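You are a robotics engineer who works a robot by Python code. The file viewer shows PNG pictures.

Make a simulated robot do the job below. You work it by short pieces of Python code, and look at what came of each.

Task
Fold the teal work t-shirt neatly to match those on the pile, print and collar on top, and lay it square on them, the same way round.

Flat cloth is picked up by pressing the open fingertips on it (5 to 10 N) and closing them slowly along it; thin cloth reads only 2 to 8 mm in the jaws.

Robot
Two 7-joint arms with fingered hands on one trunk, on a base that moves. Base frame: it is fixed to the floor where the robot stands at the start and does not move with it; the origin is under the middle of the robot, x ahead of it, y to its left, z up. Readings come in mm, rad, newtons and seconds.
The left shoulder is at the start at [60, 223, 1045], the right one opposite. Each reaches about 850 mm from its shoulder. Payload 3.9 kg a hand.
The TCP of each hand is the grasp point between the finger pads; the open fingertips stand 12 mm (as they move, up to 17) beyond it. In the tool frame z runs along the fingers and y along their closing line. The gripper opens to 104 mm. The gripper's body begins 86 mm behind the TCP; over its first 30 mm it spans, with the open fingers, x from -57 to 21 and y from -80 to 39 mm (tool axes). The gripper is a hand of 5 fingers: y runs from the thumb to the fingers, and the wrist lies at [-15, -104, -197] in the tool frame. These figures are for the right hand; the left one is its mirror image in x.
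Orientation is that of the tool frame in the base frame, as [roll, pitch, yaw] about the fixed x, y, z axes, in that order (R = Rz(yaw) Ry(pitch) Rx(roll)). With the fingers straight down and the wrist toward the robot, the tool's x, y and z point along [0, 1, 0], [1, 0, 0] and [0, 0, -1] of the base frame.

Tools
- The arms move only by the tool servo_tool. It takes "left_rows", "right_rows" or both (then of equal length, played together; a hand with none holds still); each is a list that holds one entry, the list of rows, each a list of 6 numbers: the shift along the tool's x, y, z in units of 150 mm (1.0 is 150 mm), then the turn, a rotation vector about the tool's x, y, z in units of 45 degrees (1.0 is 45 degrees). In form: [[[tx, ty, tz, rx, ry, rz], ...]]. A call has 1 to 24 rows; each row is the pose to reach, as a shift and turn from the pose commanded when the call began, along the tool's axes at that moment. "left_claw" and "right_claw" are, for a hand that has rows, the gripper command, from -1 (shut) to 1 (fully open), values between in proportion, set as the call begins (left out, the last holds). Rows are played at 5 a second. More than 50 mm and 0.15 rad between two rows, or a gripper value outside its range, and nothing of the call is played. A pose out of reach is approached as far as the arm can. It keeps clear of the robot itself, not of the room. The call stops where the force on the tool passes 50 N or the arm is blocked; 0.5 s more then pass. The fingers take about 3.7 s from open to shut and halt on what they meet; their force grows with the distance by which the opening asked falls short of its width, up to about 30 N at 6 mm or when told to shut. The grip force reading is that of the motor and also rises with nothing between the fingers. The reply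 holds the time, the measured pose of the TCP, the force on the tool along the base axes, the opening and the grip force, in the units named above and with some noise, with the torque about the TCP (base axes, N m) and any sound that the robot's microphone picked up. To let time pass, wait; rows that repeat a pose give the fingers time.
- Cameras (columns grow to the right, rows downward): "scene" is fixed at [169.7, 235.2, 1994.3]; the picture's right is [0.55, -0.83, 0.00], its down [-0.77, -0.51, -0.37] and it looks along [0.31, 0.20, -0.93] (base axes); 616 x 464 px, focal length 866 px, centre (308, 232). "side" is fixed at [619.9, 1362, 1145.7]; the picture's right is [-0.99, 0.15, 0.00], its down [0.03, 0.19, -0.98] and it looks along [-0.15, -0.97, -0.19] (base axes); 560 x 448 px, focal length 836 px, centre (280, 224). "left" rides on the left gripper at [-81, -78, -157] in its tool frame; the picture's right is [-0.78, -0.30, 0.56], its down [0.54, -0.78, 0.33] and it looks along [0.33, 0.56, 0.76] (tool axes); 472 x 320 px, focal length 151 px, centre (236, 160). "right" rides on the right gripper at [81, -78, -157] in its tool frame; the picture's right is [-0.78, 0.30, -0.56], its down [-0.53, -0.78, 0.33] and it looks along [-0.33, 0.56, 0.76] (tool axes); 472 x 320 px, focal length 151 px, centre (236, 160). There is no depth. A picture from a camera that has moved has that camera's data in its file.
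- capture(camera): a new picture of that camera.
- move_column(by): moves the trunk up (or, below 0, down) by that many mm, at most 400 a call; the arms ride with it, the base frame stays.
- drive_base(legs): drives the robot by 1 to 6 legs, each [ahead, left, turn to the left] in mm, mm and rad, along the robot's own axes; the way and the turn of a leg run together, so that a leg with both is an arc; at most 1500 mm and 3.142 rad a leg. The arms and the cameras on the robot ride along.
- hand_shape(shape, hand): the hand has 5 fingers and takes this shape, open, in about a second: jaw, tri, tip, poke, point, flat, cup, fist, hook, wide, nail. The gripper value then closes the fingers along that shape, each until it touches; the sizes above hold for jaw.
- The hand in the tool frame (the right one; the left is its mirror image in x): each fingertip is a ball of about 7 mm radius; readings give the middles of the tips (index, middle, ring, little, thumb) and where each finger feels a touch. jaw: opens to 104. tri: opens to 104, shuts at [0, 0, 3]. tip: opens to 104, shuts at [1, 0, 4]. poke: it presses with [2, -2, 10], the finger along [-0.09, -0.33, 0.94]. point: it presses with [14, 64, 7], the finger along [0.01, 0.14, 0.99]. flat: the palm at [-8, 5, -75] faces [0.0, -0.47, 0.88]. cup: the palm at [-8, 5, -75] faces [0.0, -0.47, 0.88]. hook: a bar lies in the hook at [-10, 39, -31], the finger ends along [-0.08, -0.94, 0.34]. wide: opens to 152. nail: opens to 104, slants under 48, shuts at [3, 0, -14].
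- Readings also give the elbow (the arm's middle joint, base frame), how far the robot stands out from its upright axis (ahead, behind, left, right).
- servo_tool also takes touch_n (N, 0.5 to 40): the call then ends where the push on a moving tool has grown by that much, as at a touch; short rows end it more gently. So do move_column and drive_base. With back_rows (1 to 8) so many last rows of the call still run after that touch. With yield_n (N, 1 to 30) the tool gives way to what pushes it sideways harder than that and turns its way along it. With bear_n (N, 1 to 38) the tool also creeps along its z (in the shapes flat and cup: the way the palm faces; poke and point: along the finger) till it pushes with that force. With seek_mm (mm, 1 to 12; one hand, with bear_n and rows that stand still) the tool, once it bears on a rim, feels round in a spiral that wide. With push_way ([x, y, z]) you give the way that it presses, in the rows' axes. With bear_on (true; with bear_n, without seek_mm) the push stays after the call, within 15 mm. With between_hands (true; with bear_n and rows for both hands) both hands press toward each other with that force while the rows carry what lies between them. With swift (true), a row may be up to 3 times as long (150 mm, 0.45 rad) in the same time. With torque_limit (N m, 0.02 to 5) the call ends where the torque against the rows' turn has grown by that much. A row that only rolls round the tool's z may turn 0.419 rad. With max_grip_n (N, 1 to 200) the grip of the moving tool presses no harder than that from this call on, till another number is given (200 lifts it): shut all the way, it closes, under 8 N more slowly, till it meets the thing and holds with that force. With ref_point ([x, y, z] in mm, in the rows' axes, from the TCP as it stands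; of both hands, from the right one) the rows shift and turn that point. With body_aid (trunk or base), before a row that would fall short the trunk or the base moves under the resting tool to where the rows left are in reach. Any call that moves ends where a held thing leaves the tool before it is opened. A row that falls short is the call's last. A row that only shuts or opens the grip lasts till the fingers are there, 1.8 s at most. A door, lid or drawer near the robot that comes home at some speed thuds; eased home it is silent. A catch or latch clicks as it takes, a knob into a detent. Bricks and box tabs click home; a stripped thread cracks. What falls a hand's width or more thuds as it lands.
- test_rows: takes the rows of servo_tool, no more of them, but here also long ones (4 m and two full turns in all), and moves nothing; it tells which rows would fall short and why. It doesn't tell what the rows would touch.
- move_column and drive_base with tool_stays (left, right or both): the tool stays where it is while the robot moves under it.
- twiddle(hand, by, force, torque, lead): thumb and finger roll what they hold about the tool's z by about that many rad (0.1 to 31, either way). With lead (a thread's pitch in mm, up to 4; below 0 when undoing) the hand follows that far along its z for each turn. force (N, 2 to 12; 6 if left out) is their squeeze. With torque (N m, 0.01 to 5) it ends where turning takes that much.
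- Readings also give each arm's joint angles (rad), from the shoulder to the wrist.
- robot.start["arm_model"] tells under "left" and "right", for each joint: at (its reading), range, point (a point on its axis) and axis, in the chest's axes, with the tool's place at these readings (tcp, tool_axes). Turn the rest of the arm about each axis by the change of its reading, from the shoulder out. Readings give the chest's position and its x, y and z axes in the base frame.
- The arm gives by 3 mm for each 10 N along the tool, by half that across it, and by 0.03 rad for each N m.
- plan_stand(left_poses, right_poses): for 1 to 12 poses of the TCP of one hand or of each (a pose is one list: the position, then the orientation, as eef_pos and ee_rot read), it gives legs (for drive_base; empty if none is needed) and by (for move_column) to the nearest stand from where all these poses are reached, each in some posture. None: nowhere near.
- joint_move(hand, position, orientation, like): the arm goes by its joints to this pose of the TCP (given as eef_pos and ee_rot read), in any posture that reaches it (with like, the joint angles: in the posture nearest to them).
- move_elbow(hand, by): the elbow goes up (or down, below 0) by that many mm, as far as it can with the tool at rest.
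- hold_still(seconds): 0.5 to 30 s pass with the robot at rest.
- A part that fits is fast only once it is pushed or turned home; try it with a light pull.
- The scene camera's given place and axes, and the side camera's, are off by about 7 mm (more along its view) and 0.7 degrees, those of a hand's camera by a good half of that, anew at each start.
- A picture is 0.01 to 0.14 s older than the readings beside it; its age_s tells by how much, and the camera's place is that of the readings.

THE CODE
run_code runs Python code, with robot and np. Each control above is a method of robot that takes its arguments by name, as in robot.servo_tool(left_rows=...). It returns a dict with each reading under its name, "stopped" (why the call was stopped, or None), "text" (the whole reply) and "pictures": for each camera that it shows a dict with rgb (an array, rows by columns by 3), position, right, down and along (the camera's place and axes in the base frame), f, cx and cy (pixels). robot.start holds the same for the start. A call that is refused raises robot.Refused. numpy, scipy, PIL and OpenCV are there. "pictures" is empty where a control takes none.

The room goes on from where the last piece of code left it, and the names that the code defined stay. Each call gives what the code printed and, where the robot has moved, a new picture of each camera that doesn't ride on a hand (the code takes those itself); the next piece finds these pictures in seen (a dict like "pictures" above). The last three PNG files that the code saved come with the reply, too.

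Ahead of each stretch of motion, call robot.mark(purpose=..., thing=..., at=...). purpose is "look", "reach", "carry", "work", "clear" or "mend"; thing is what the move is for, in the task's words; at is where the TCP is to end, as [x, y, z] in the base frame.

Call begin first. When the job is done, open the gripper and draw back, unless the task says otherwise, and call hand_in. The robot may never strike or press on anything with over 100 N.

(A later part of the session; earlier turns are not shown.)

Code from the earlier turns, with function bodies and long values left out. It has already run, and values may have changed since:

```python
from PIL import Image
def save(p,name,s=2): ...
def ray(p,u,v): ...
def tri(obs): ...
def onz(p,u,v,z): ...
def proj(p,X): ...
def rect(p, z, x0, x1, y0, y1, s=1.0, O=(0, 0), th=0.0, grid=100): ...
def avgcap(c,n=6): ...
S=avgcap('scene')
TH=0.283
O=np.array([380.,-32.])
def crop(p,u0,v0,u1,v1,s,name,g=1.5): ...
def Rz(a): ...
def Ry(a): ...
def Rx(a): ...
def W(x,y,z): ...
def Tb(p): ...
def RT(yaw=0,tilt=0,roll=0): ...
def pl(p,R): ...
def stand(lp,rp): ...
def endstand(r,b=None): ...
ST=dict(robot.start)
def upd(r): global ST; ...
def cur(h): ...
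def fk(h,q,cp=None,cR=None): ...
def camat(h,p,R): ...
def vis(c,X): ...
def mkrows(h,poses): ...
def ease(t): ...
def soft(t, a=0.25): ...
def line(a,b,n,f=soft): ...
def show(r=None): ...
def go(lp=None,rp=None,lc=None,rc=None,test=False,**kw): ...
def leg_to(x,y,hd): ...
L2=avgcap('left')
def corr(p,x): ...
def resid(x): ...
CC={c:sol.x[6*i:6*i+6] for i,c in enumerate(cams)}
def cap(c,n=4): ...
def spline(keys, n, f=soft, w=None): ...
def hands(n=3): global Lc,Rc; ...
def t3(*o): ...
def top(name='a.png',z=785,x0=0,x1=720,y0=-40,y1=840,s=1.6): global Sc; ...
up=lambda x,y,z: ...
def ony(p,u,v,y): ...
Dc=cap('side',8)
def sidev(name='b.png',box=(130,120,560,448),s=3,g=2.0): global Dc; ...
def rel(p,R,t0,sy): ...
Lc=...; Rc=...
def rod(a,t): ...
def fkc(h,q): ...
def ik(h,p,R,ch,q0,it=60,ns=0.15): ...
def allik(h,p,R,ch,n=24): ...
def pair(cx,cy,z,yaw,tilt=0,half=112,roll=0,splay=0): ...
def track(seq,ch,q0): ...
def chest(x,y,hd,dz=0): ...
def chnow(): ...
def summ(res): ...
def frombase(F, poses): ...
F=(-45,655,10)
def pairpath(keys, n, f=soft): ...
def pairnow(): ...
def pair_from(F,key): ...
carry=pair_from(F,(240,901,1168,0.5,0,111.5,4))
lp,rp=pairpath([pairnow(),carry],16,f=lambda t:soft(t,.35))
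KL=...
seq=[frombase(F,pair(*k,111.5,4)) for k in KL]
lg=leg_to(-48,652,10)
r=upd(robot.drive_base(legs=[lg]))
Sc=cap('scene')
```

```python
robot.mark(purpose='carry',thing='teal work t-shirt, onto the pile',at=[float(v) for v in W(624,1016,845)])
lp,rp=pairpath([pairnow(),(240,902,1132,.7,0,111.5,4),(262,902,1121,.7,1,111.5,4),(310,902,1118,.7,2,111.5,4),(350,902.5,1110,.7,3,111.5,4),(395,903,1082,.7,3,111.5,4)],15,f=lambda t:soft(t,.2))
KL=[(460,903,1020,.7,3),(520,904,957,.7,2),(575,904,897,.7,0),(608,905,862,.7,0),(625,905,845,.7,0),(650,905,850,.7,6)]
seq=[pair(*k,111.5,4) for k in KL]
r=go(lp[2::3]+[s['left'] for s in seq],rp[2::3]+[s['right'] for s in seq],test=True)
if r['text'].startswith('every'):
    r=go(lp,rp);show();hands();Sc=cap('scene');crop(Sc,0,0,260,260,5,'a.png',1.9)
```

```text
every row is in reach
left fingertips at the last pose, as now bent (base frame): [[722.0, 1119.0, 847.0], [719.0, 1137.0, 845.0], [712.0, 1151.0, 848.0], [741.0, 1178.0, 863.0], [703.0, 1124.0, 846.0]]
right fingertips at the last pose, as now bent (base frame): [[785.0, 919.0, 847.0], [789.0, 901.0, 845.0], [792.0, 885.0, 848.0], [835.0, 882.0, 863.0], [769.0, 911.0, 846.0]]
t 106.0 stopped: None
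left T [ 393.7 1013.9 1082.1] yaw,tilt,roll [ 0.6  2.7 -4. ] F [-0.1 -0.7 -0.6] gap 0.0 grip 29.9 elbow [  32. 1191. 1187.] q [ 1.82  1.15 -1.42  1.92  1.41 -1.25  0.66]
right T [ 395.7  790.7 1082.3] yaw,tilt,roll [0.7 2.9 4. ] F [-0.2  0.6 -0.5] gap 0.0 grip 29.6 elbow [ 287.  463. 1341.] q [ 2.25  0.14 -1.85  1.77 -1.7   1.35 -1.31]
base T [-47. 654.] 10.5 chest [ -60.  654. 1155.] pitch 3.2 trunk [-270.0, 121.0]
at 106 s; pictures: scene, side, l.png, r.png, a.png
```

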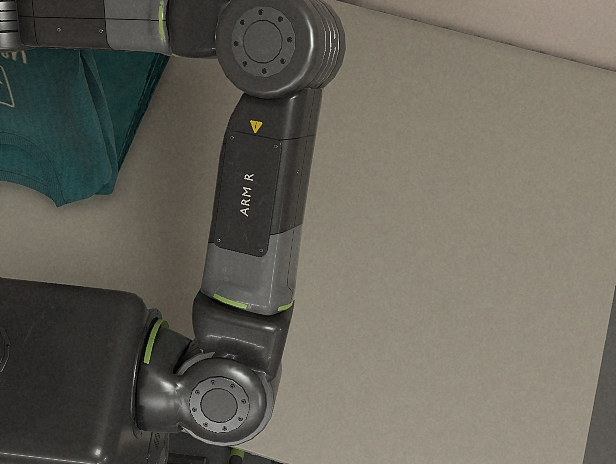

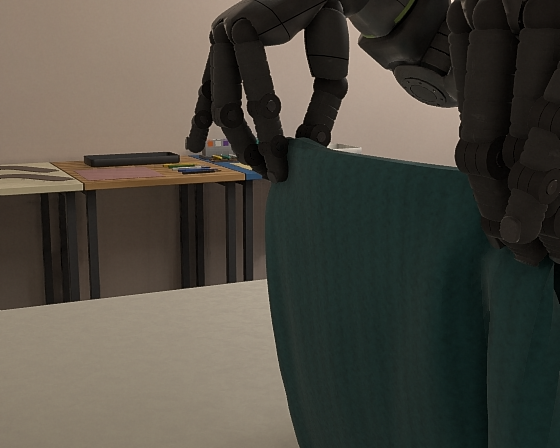

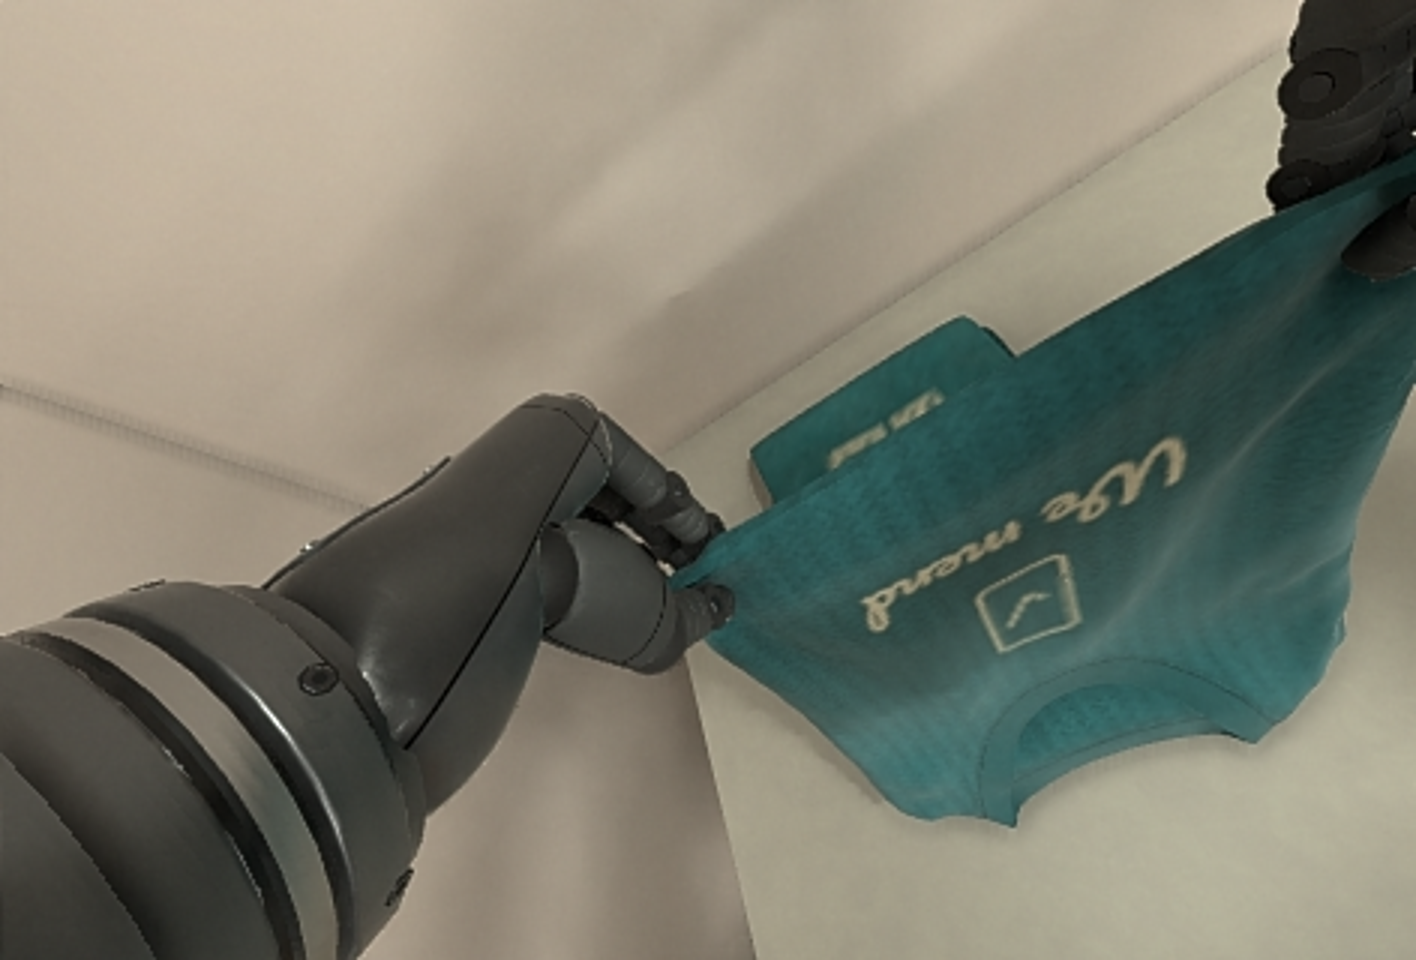

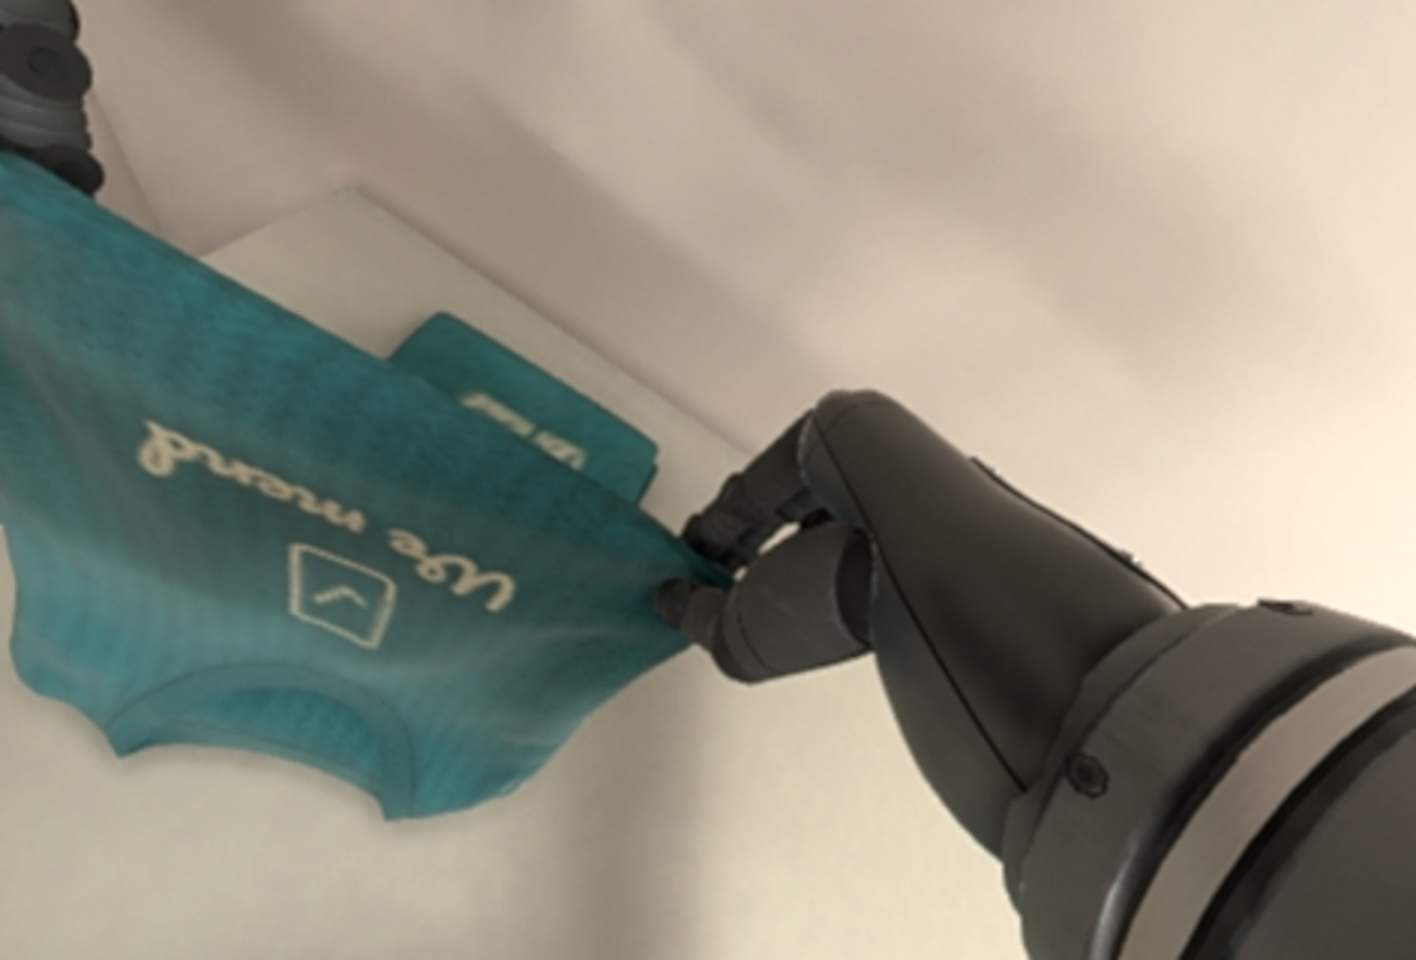

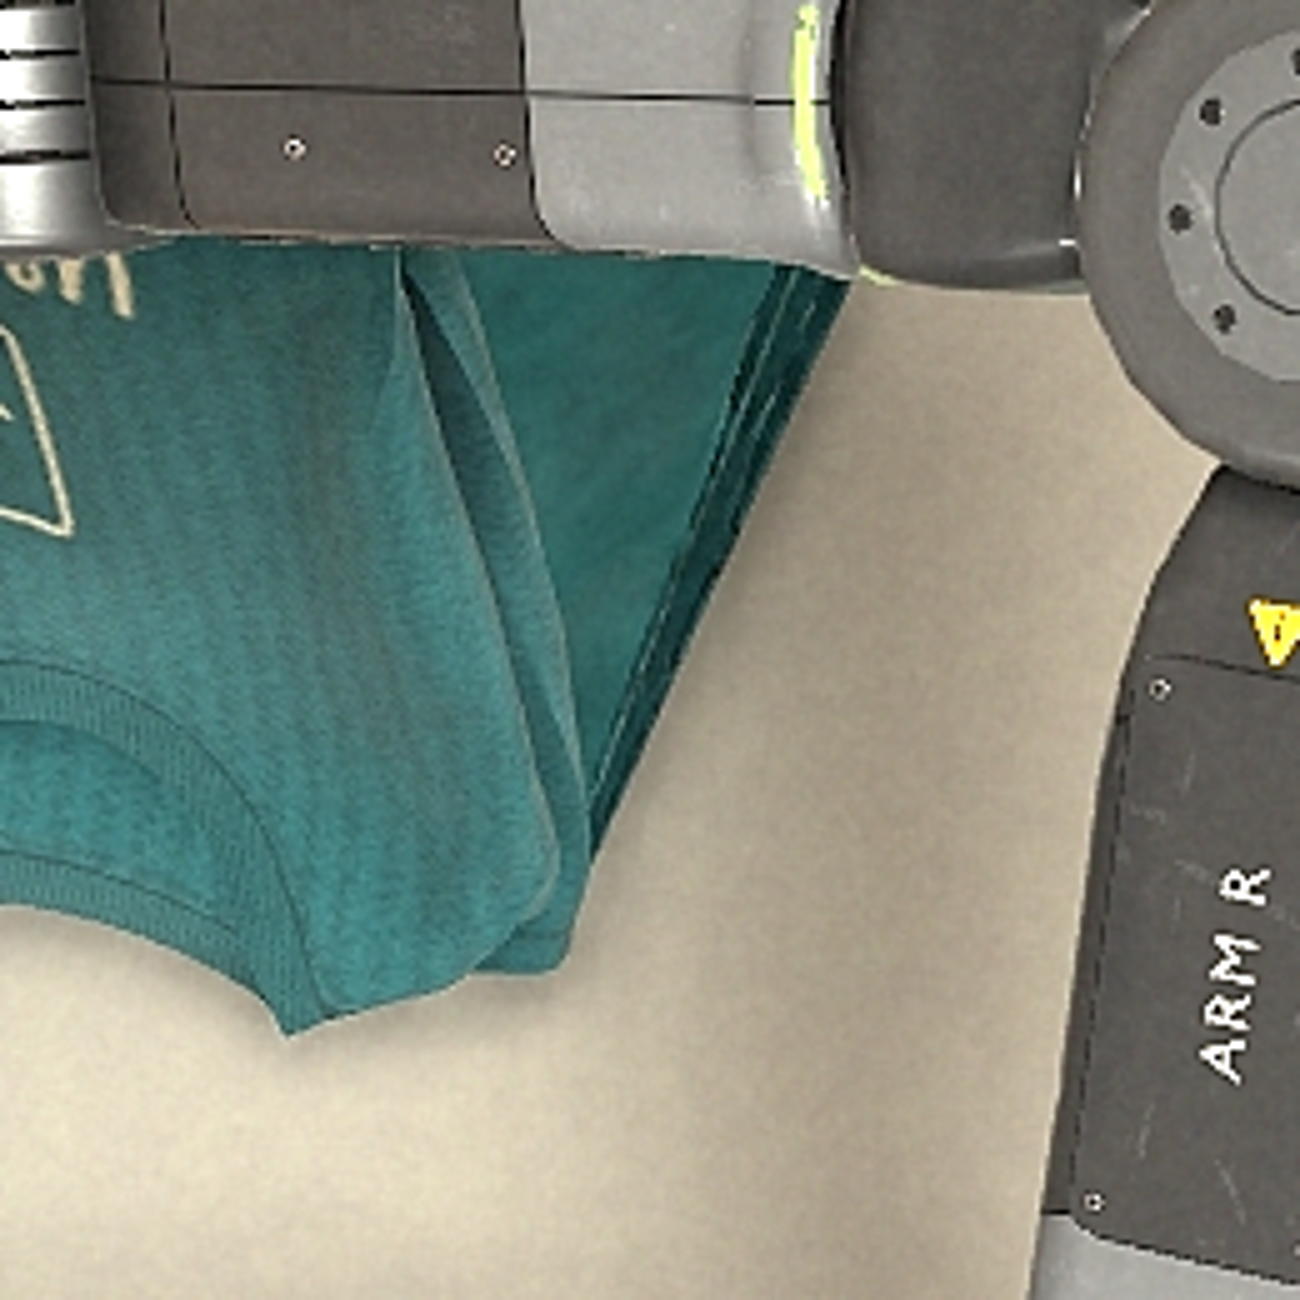

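```python
print('tip L',t3((Lc,1014/3,827/3),(Rc,118/3,757/3)),'tip R',t3((Lc,1256/3,744/3),(Rc,386/3,821/3),(Sc,288/5,1038/5)))
print('far left',t3((Lc,750/3,450/3),(Rc,440/3,311/3)),'far right',t3((Lc,963/3,315/3),(Rc,660/3,447/3)))
for z in(790,805,820):print('hem R',z,Tb(onz(Sc,560/5,968/5,z)).round())
Image.fromarray(np.hstack([rect(Lc,813,220,720,720,1100,s=2,O=O,th=TH,grid=50),rect(Sc,813,220,720,720,1100,s=2,O=O,th=TH,grid=50)])).save('c.png')
```

```text
tip L (array([251., 983., 773.]), [0.8, 0.8]) tip R (array([260., 828., 784.]), [1.1, 1.9, 0.9])
far left (array([ 651., 1043.,  807.]), [0.2, 0.2]) far right (array([656., 772., 806.]), [0.7, 0.7])
hem R 790 [303. 756. 790.]
hem R 805 [298. 751. 805.]
hem R 820 [292. 745. 820.]
at 106 s; pictures: c.png
```

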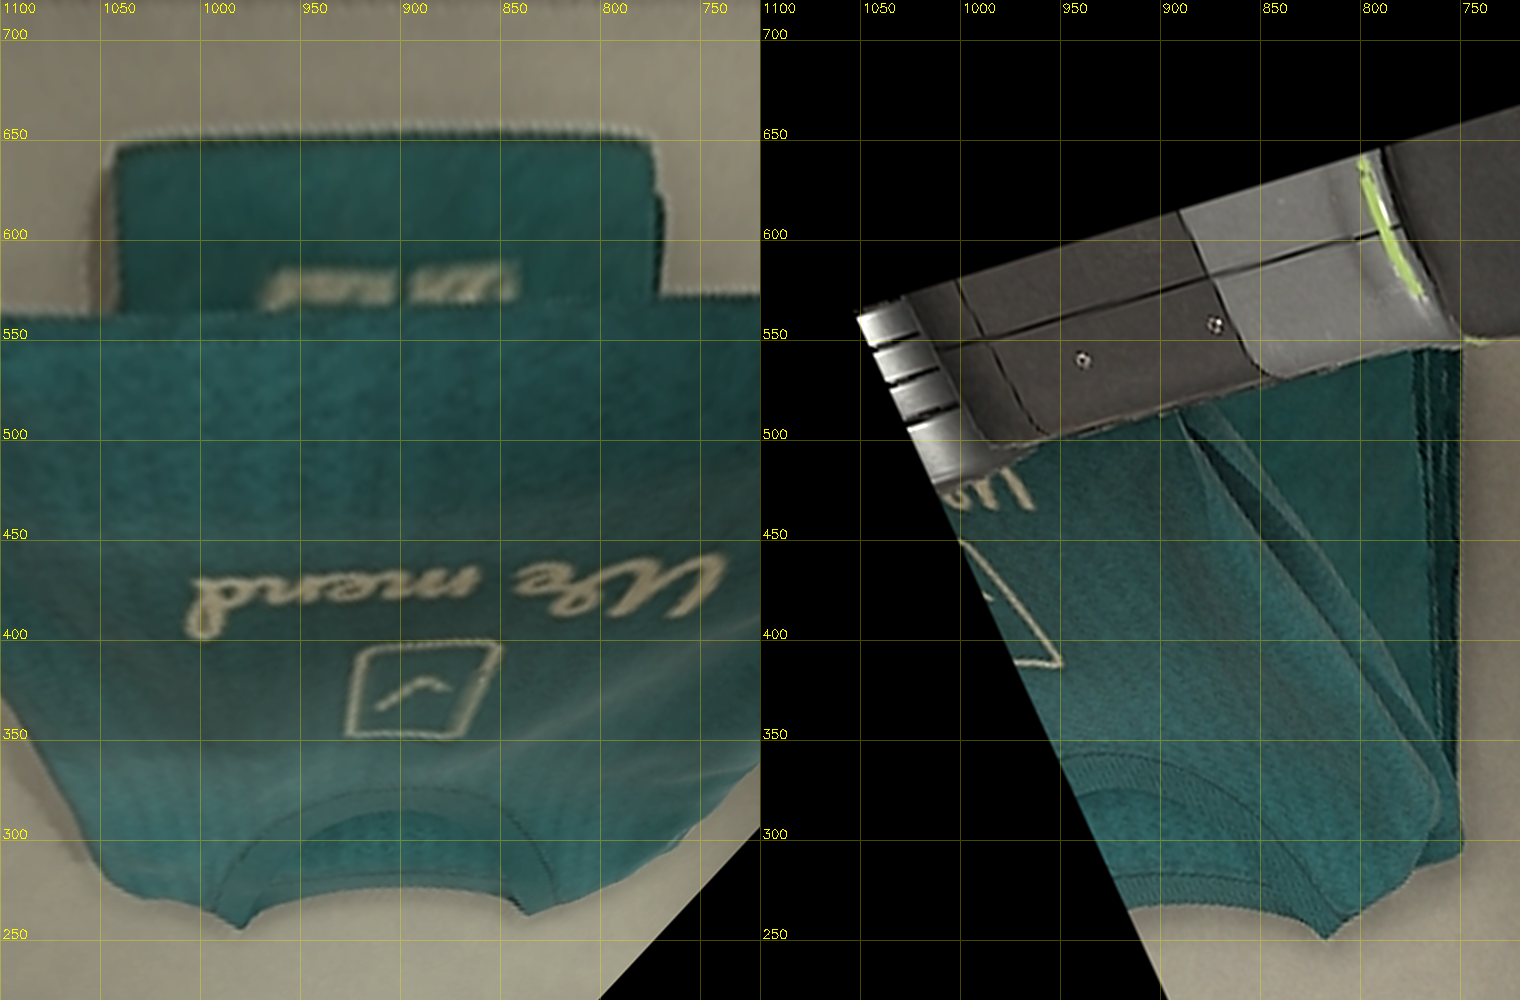

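```python
lp,rp=pairpath([pairnow(),(460,904,1022,.7,3,111.5,4),(520,905,960,.7,2,111.5,4),(575,906,900,.7,1,111.5,4),(604,906,866,.7,0,111.5,4)],16,f=lambda t:soft(t,.2))
r=go(lp,rp,test=True)
if r['text'].startswith('every'):
    r=go(lp,rp);show();hands();Sc=cap('scene')
    Image.fromarray(np.hstack([rect(S if False else corr(S,CC['scene']),813,220,720,720,1100,s=2,O=O,th=TH,grid=50),rect(Sc,813,220,720,720,1100,s=2,O=O,th=TH,grid=50)])).save('c.png')
```

```text
every row is in reach
left fingertips at the last pose, as now bent (base frame): [[678.0, 1109.0, 863.0], [674.0, 1126.0, 861.0], [668.0, 1140.0, 865.0], [698.0, 1167.0, 876.0], [659.0, 1114.0, 865.0]]
right fingertips at the last pose, as now bent (base frame): [[741.0, 908.0, 863.0], [744.0, 890.0, 861.0], [748.0, 874.0, 864.0], [792.0, 871.0, 875.0], [725.0, 900.0, 863.0]]
t 109.8 stopped: None
left T [ 603.4 1018.1  866.7] yaw,tilt,roll [ 1.   0.3 -3.9] F [-0.7 -0.6 -0.3] gap 0.0 grip 29.7 elbow [ 196. 1074. 1101.] q [ 1.44  0.52 -1.49  0.87  1.37 -0.8   0.25]
right T [606.  794.8 866.1] yaw,tilt,roll [0.7 0.2 3.8] F [-0.7  0.2 -0.3] gap 0.0 grip 29.8 elbow [ 336.  524. 1154.] q [ 1.65 -0.02 -2.01  0.89 -1.92  0.94 -1.78]
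base T [-47. 654.] 10.5 chest [ -58.  653. 1156.] pitch 3.3 trunk [-270.0, 121.0]
at 110 s; pictures: scene, side, l.png, r.png, c.png
```

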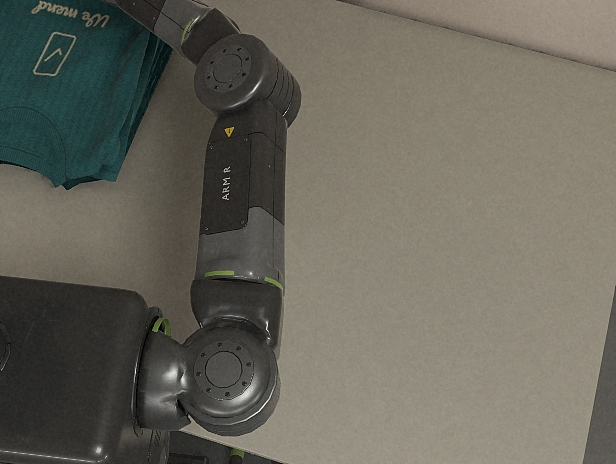

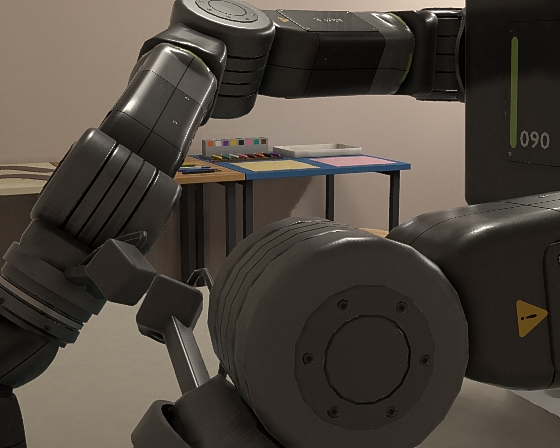

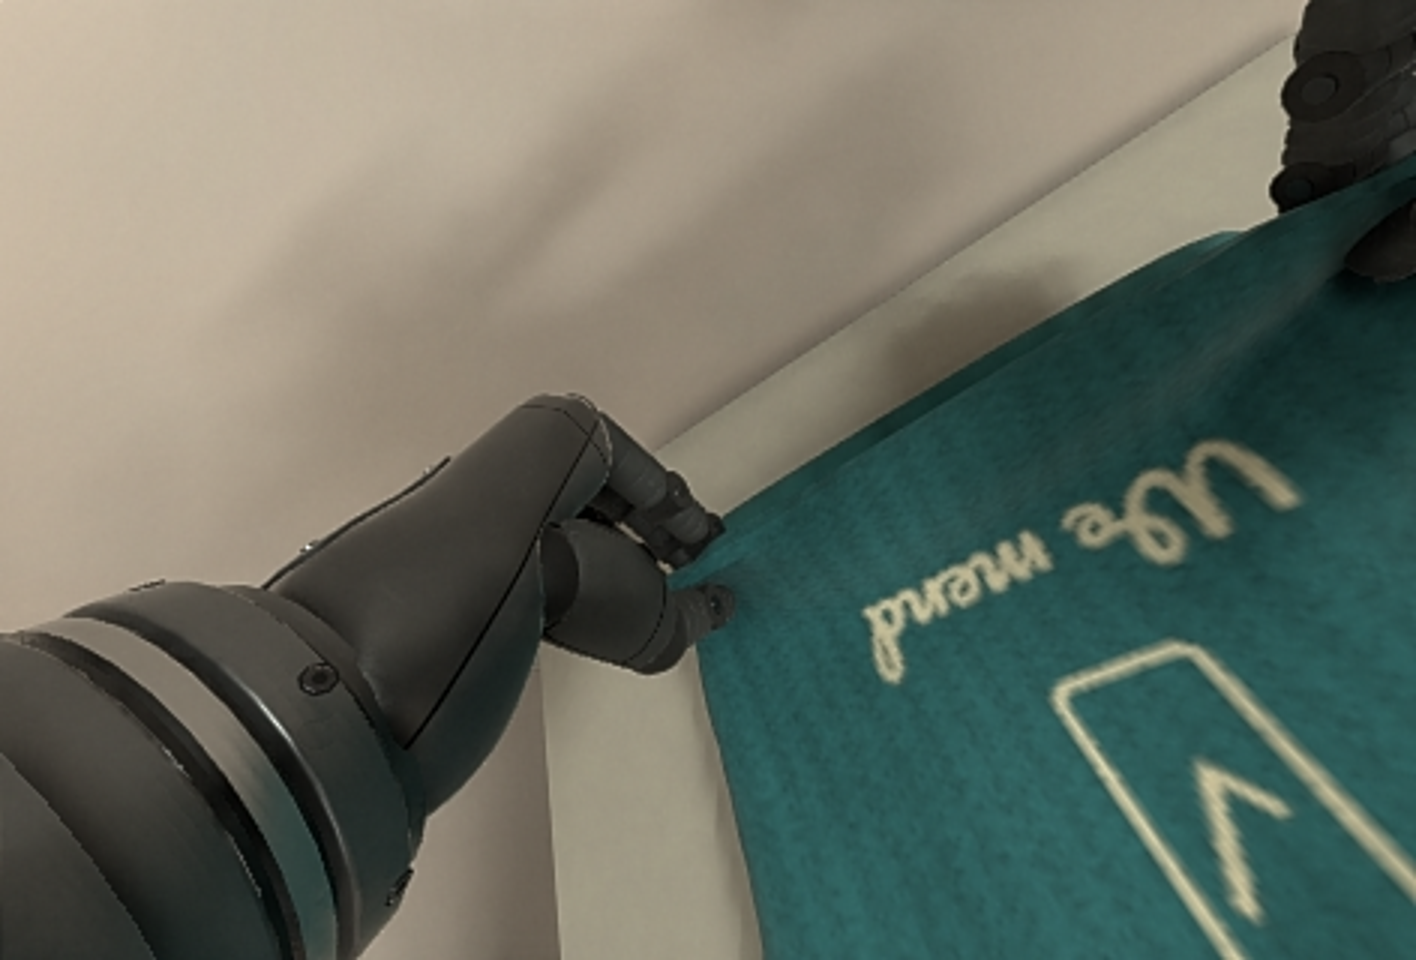

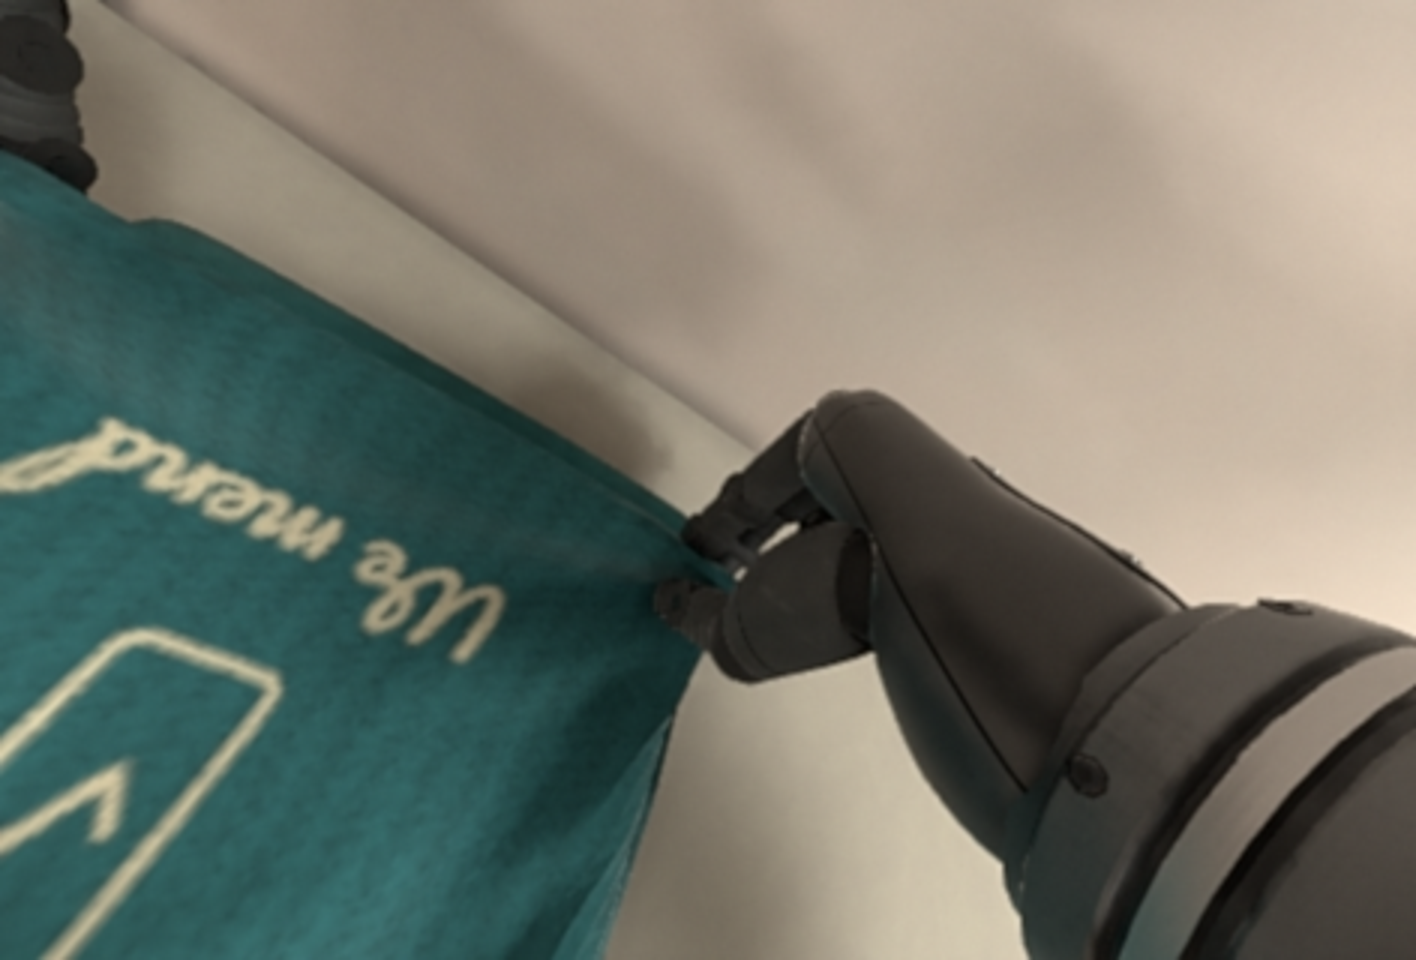

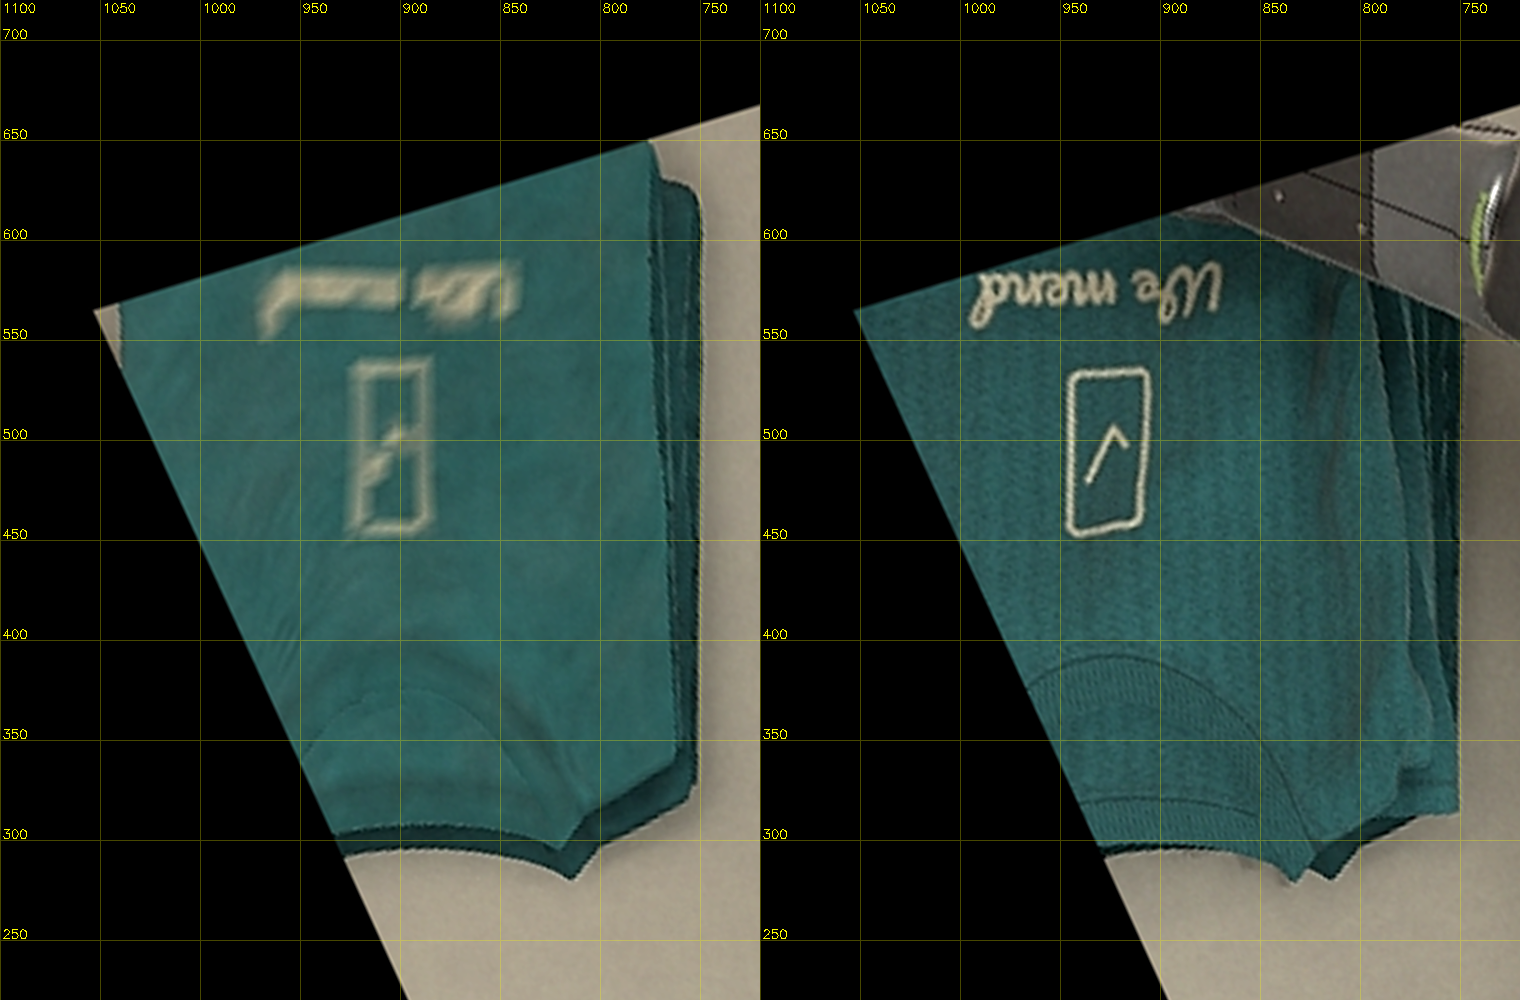

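```python
lp,rp=pairpath([pairnow(),(616,905.5,855,.7,-1,111.5,4),(626,905,843,.7,-2,111.5,4)],6)
r=go(lp,rp,test=True)
def cmp(z=813):
    global Sc
    Sc=cap('scene',6)
    Image.fromarray(np.hstack([rect(corr(S,CC['scene']),813,220,720,720,1100,s=2,O=O,th=TH,grid=50),rect(Sc,z,220,720,720,1100,s=2,O=O,th=TH,grid=50)])).save('c.png')
if r['text'].startswith('every'):
    r=go(lp,rp);show();hands();cmp(838)
```

```text
every row is in reach
left fingertips at the last pose, as now bent (base frame): [[698.0, 1113.0, 840.0], [695.0, 1131.0, 837.0], [689.0, 1145.0, 841.0], [720.0, 1172.0, 851.0], [680.0, 1118.0, 842.0]]
right fingertips at the last pose, as now bent (base frame): [[762.0, 913.0, 839.0], [765.0, 895.0, 838.0], [769.0, 879.0, 841.0], [813.0, 876.0, 850.0], [746.0, 905.0, 841.0]]
t 111.8 stopped: None
left T [ 624.4 1016.8  843.9] yaw,tilt,roll [ 0.5 -2.  -3.9] F [-1.4 -1.   2.1] gap 0.0 grip 30.2 elbow [ 226. 1023. 1091.] q [ 1.42  0.34 -1.44  0.52  1.48 -0.82 -0.  ]
right T [626.9 793.3 843.7] yaw,tilt,roll [ 0.7 -2.2  3.9] F [-1.7  0.8  1.8] gap 0.0 grip 30.2 elbow [ 327.  547. 1111.] q [ 1.51 -0.09 -1.81  0.61 -1.97  0.95 -2.02]
base T [-47. 654.] 10.5 chest [ -59.  653. 1155.] pitch 3.2 trunk [-270.0, 121.0]
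at 112 s; pictures: scene, side, l.png, r.png, c.png
```

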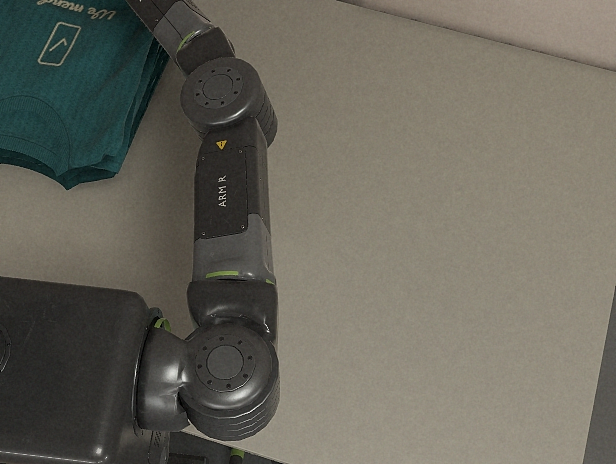

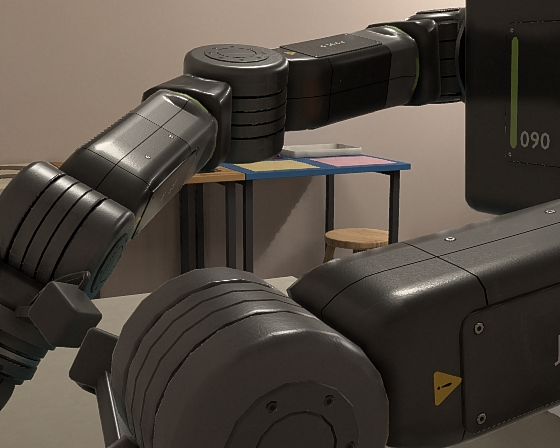

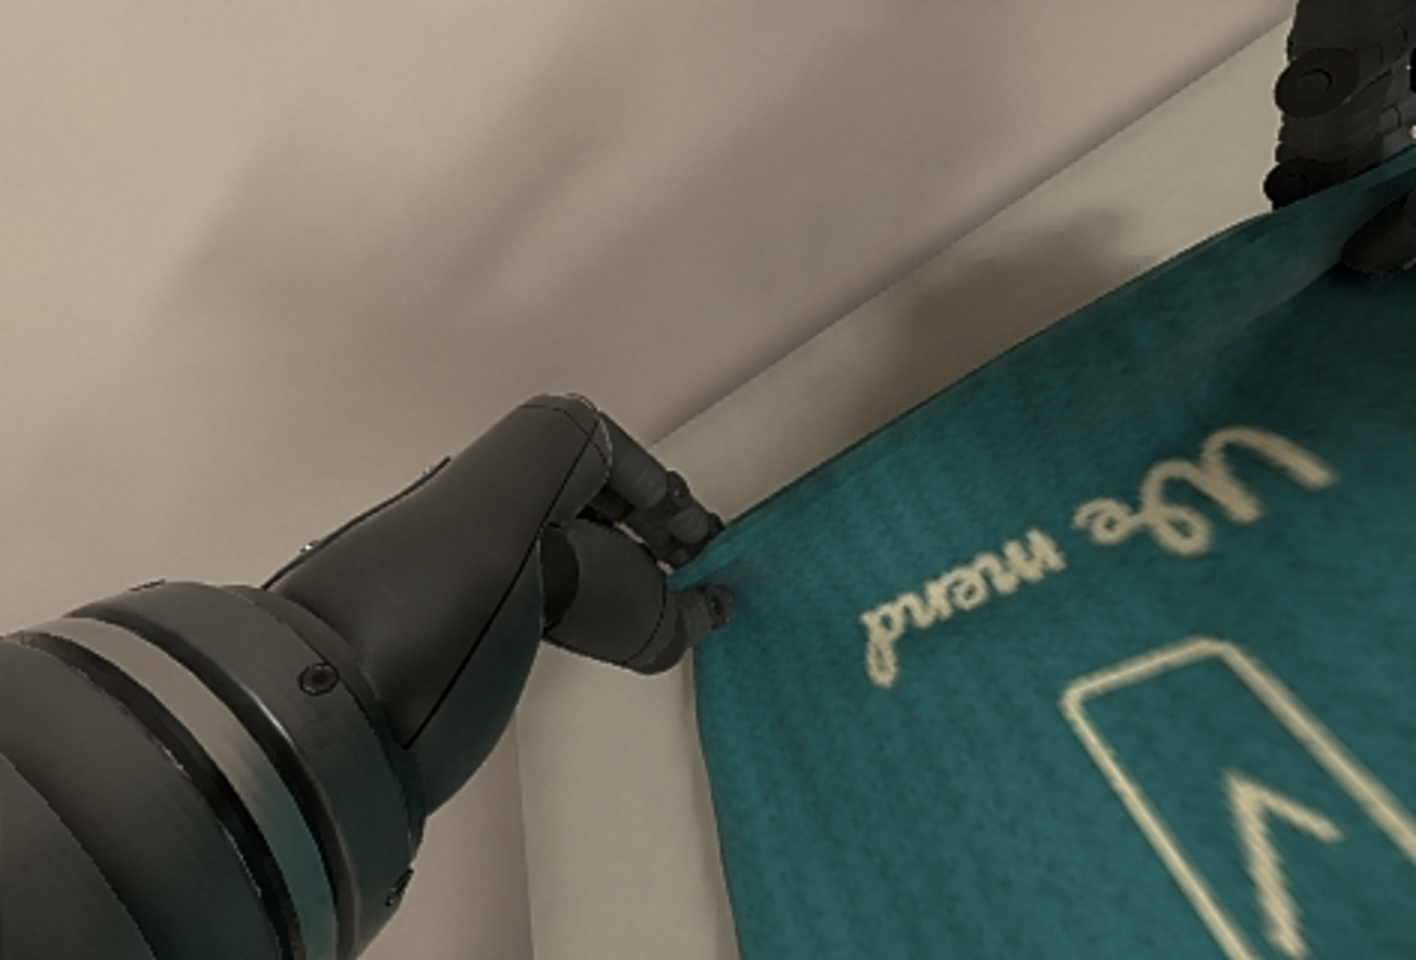

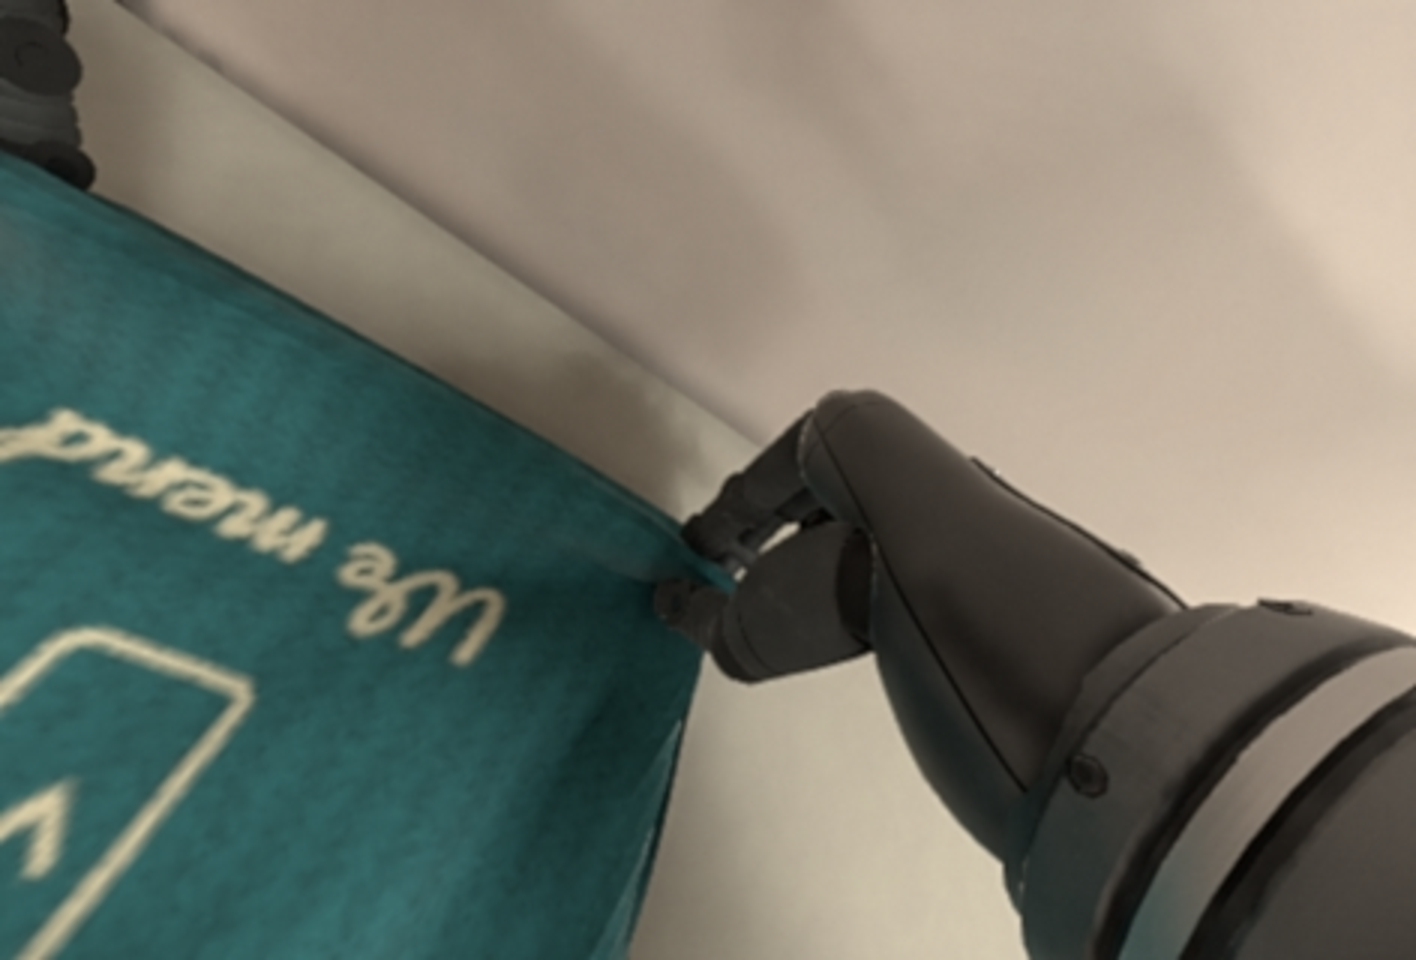

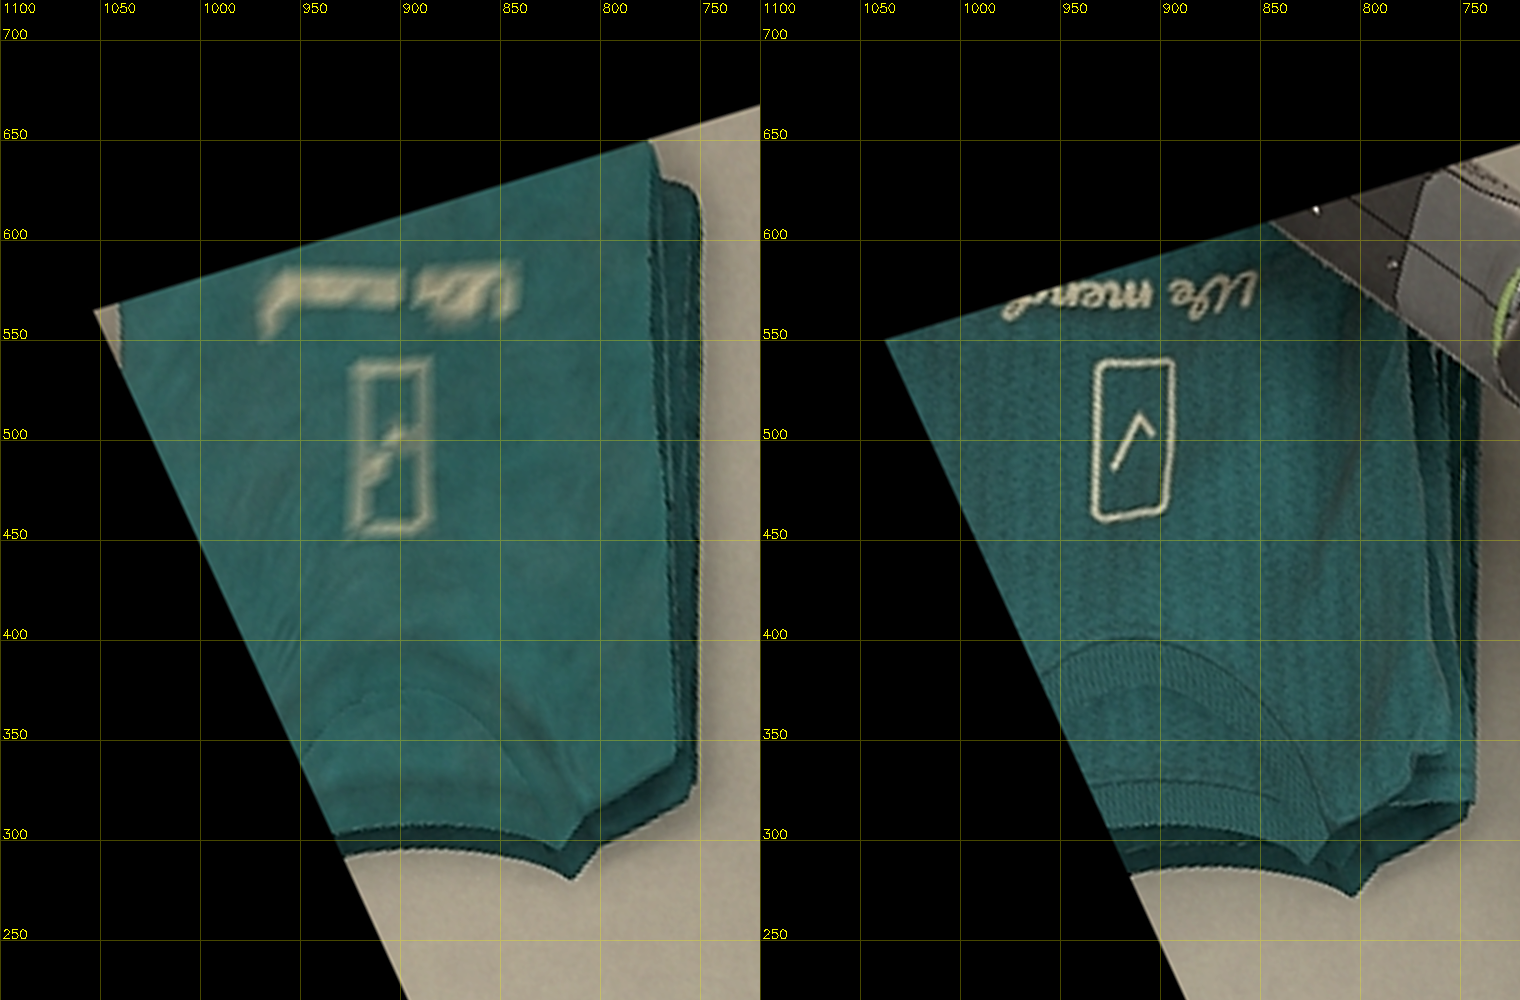

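```python
robot.mark(purpose='clear',thing='teal work t-shirt',at=[float(v) for v in W(600,1030,950)])
k0=pairnow()
ks=[(k0[0]+dx,k0[1],k0[2]+dz,.7,t,111.6,4) for dx,dz,t in[(0,1,-2),(1,3,-1.7),(4,5,-1),(8,6,0),(12,7,1),(15,9,2)]]
lp=[pair(*k)['left'] for k in ks];rp=[pair(*k)['right'] for k in ks]
l2,r2=pairpath([ks[-1],(645,905,885,.7,5,114,4),(600,905,950,.7,8,122,4)],8)
lp+=l2;rp+=r2
r=go(lp,rp,test=True)
if r['text'].startswith('every'):
    r=go(lp,rp,lc=-0.1,rc=-0.1);show();hands();cmp(838)
```

```text
every row is in reach
left fingertips at the last pose, as now bent (base frame): [[671.0, 1116.0, 946.0], [668.0, 1134.0, 944.0], [662.0, 1147.0, 948.0], [690.0, 1174.0, 964.0], [653.0, 1121.0, 945.0]]
right fingertips at the last pose, as now bent (base frame): [[741.0, 895.0, 946.0], [744.0, 878.0, 945.0], [748.0, 862.0, 947.0], [790.0, 858.0, 964.0], [724.0, 887.0, 944.0]]
t 115.0 stopped: None
left T [ 598.9 1027.4  949.8] yaw,tilt,roll [ 0.6  7.6 -3.9] F [ 0.   0.  -0.1] gap 47.4 grip 0.0 elbow [ 169. 1110. 1136.] q [ 1.55  0.66 -1.51  1.11  1.32 -0.8   0.36]
right T [601.9 782.3 949.7] yaw,tilt,roll [0.6 8.1 4.4] F [-0.1 -0.5  0. ] gap 47.5 grip 0.1 elbow [ 345.  474. 1161.] q [ 1.66  0.14 -1.7   1.18 -2.26  1.18 -1.72]
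base T [-47. 654.] 10.5 chest [ -58.  653. 1155.] pitch 3.3 trunk [-270.0, 121.0]
at 115 s; pictures: scene, side, l.png, r.png, c.png
```

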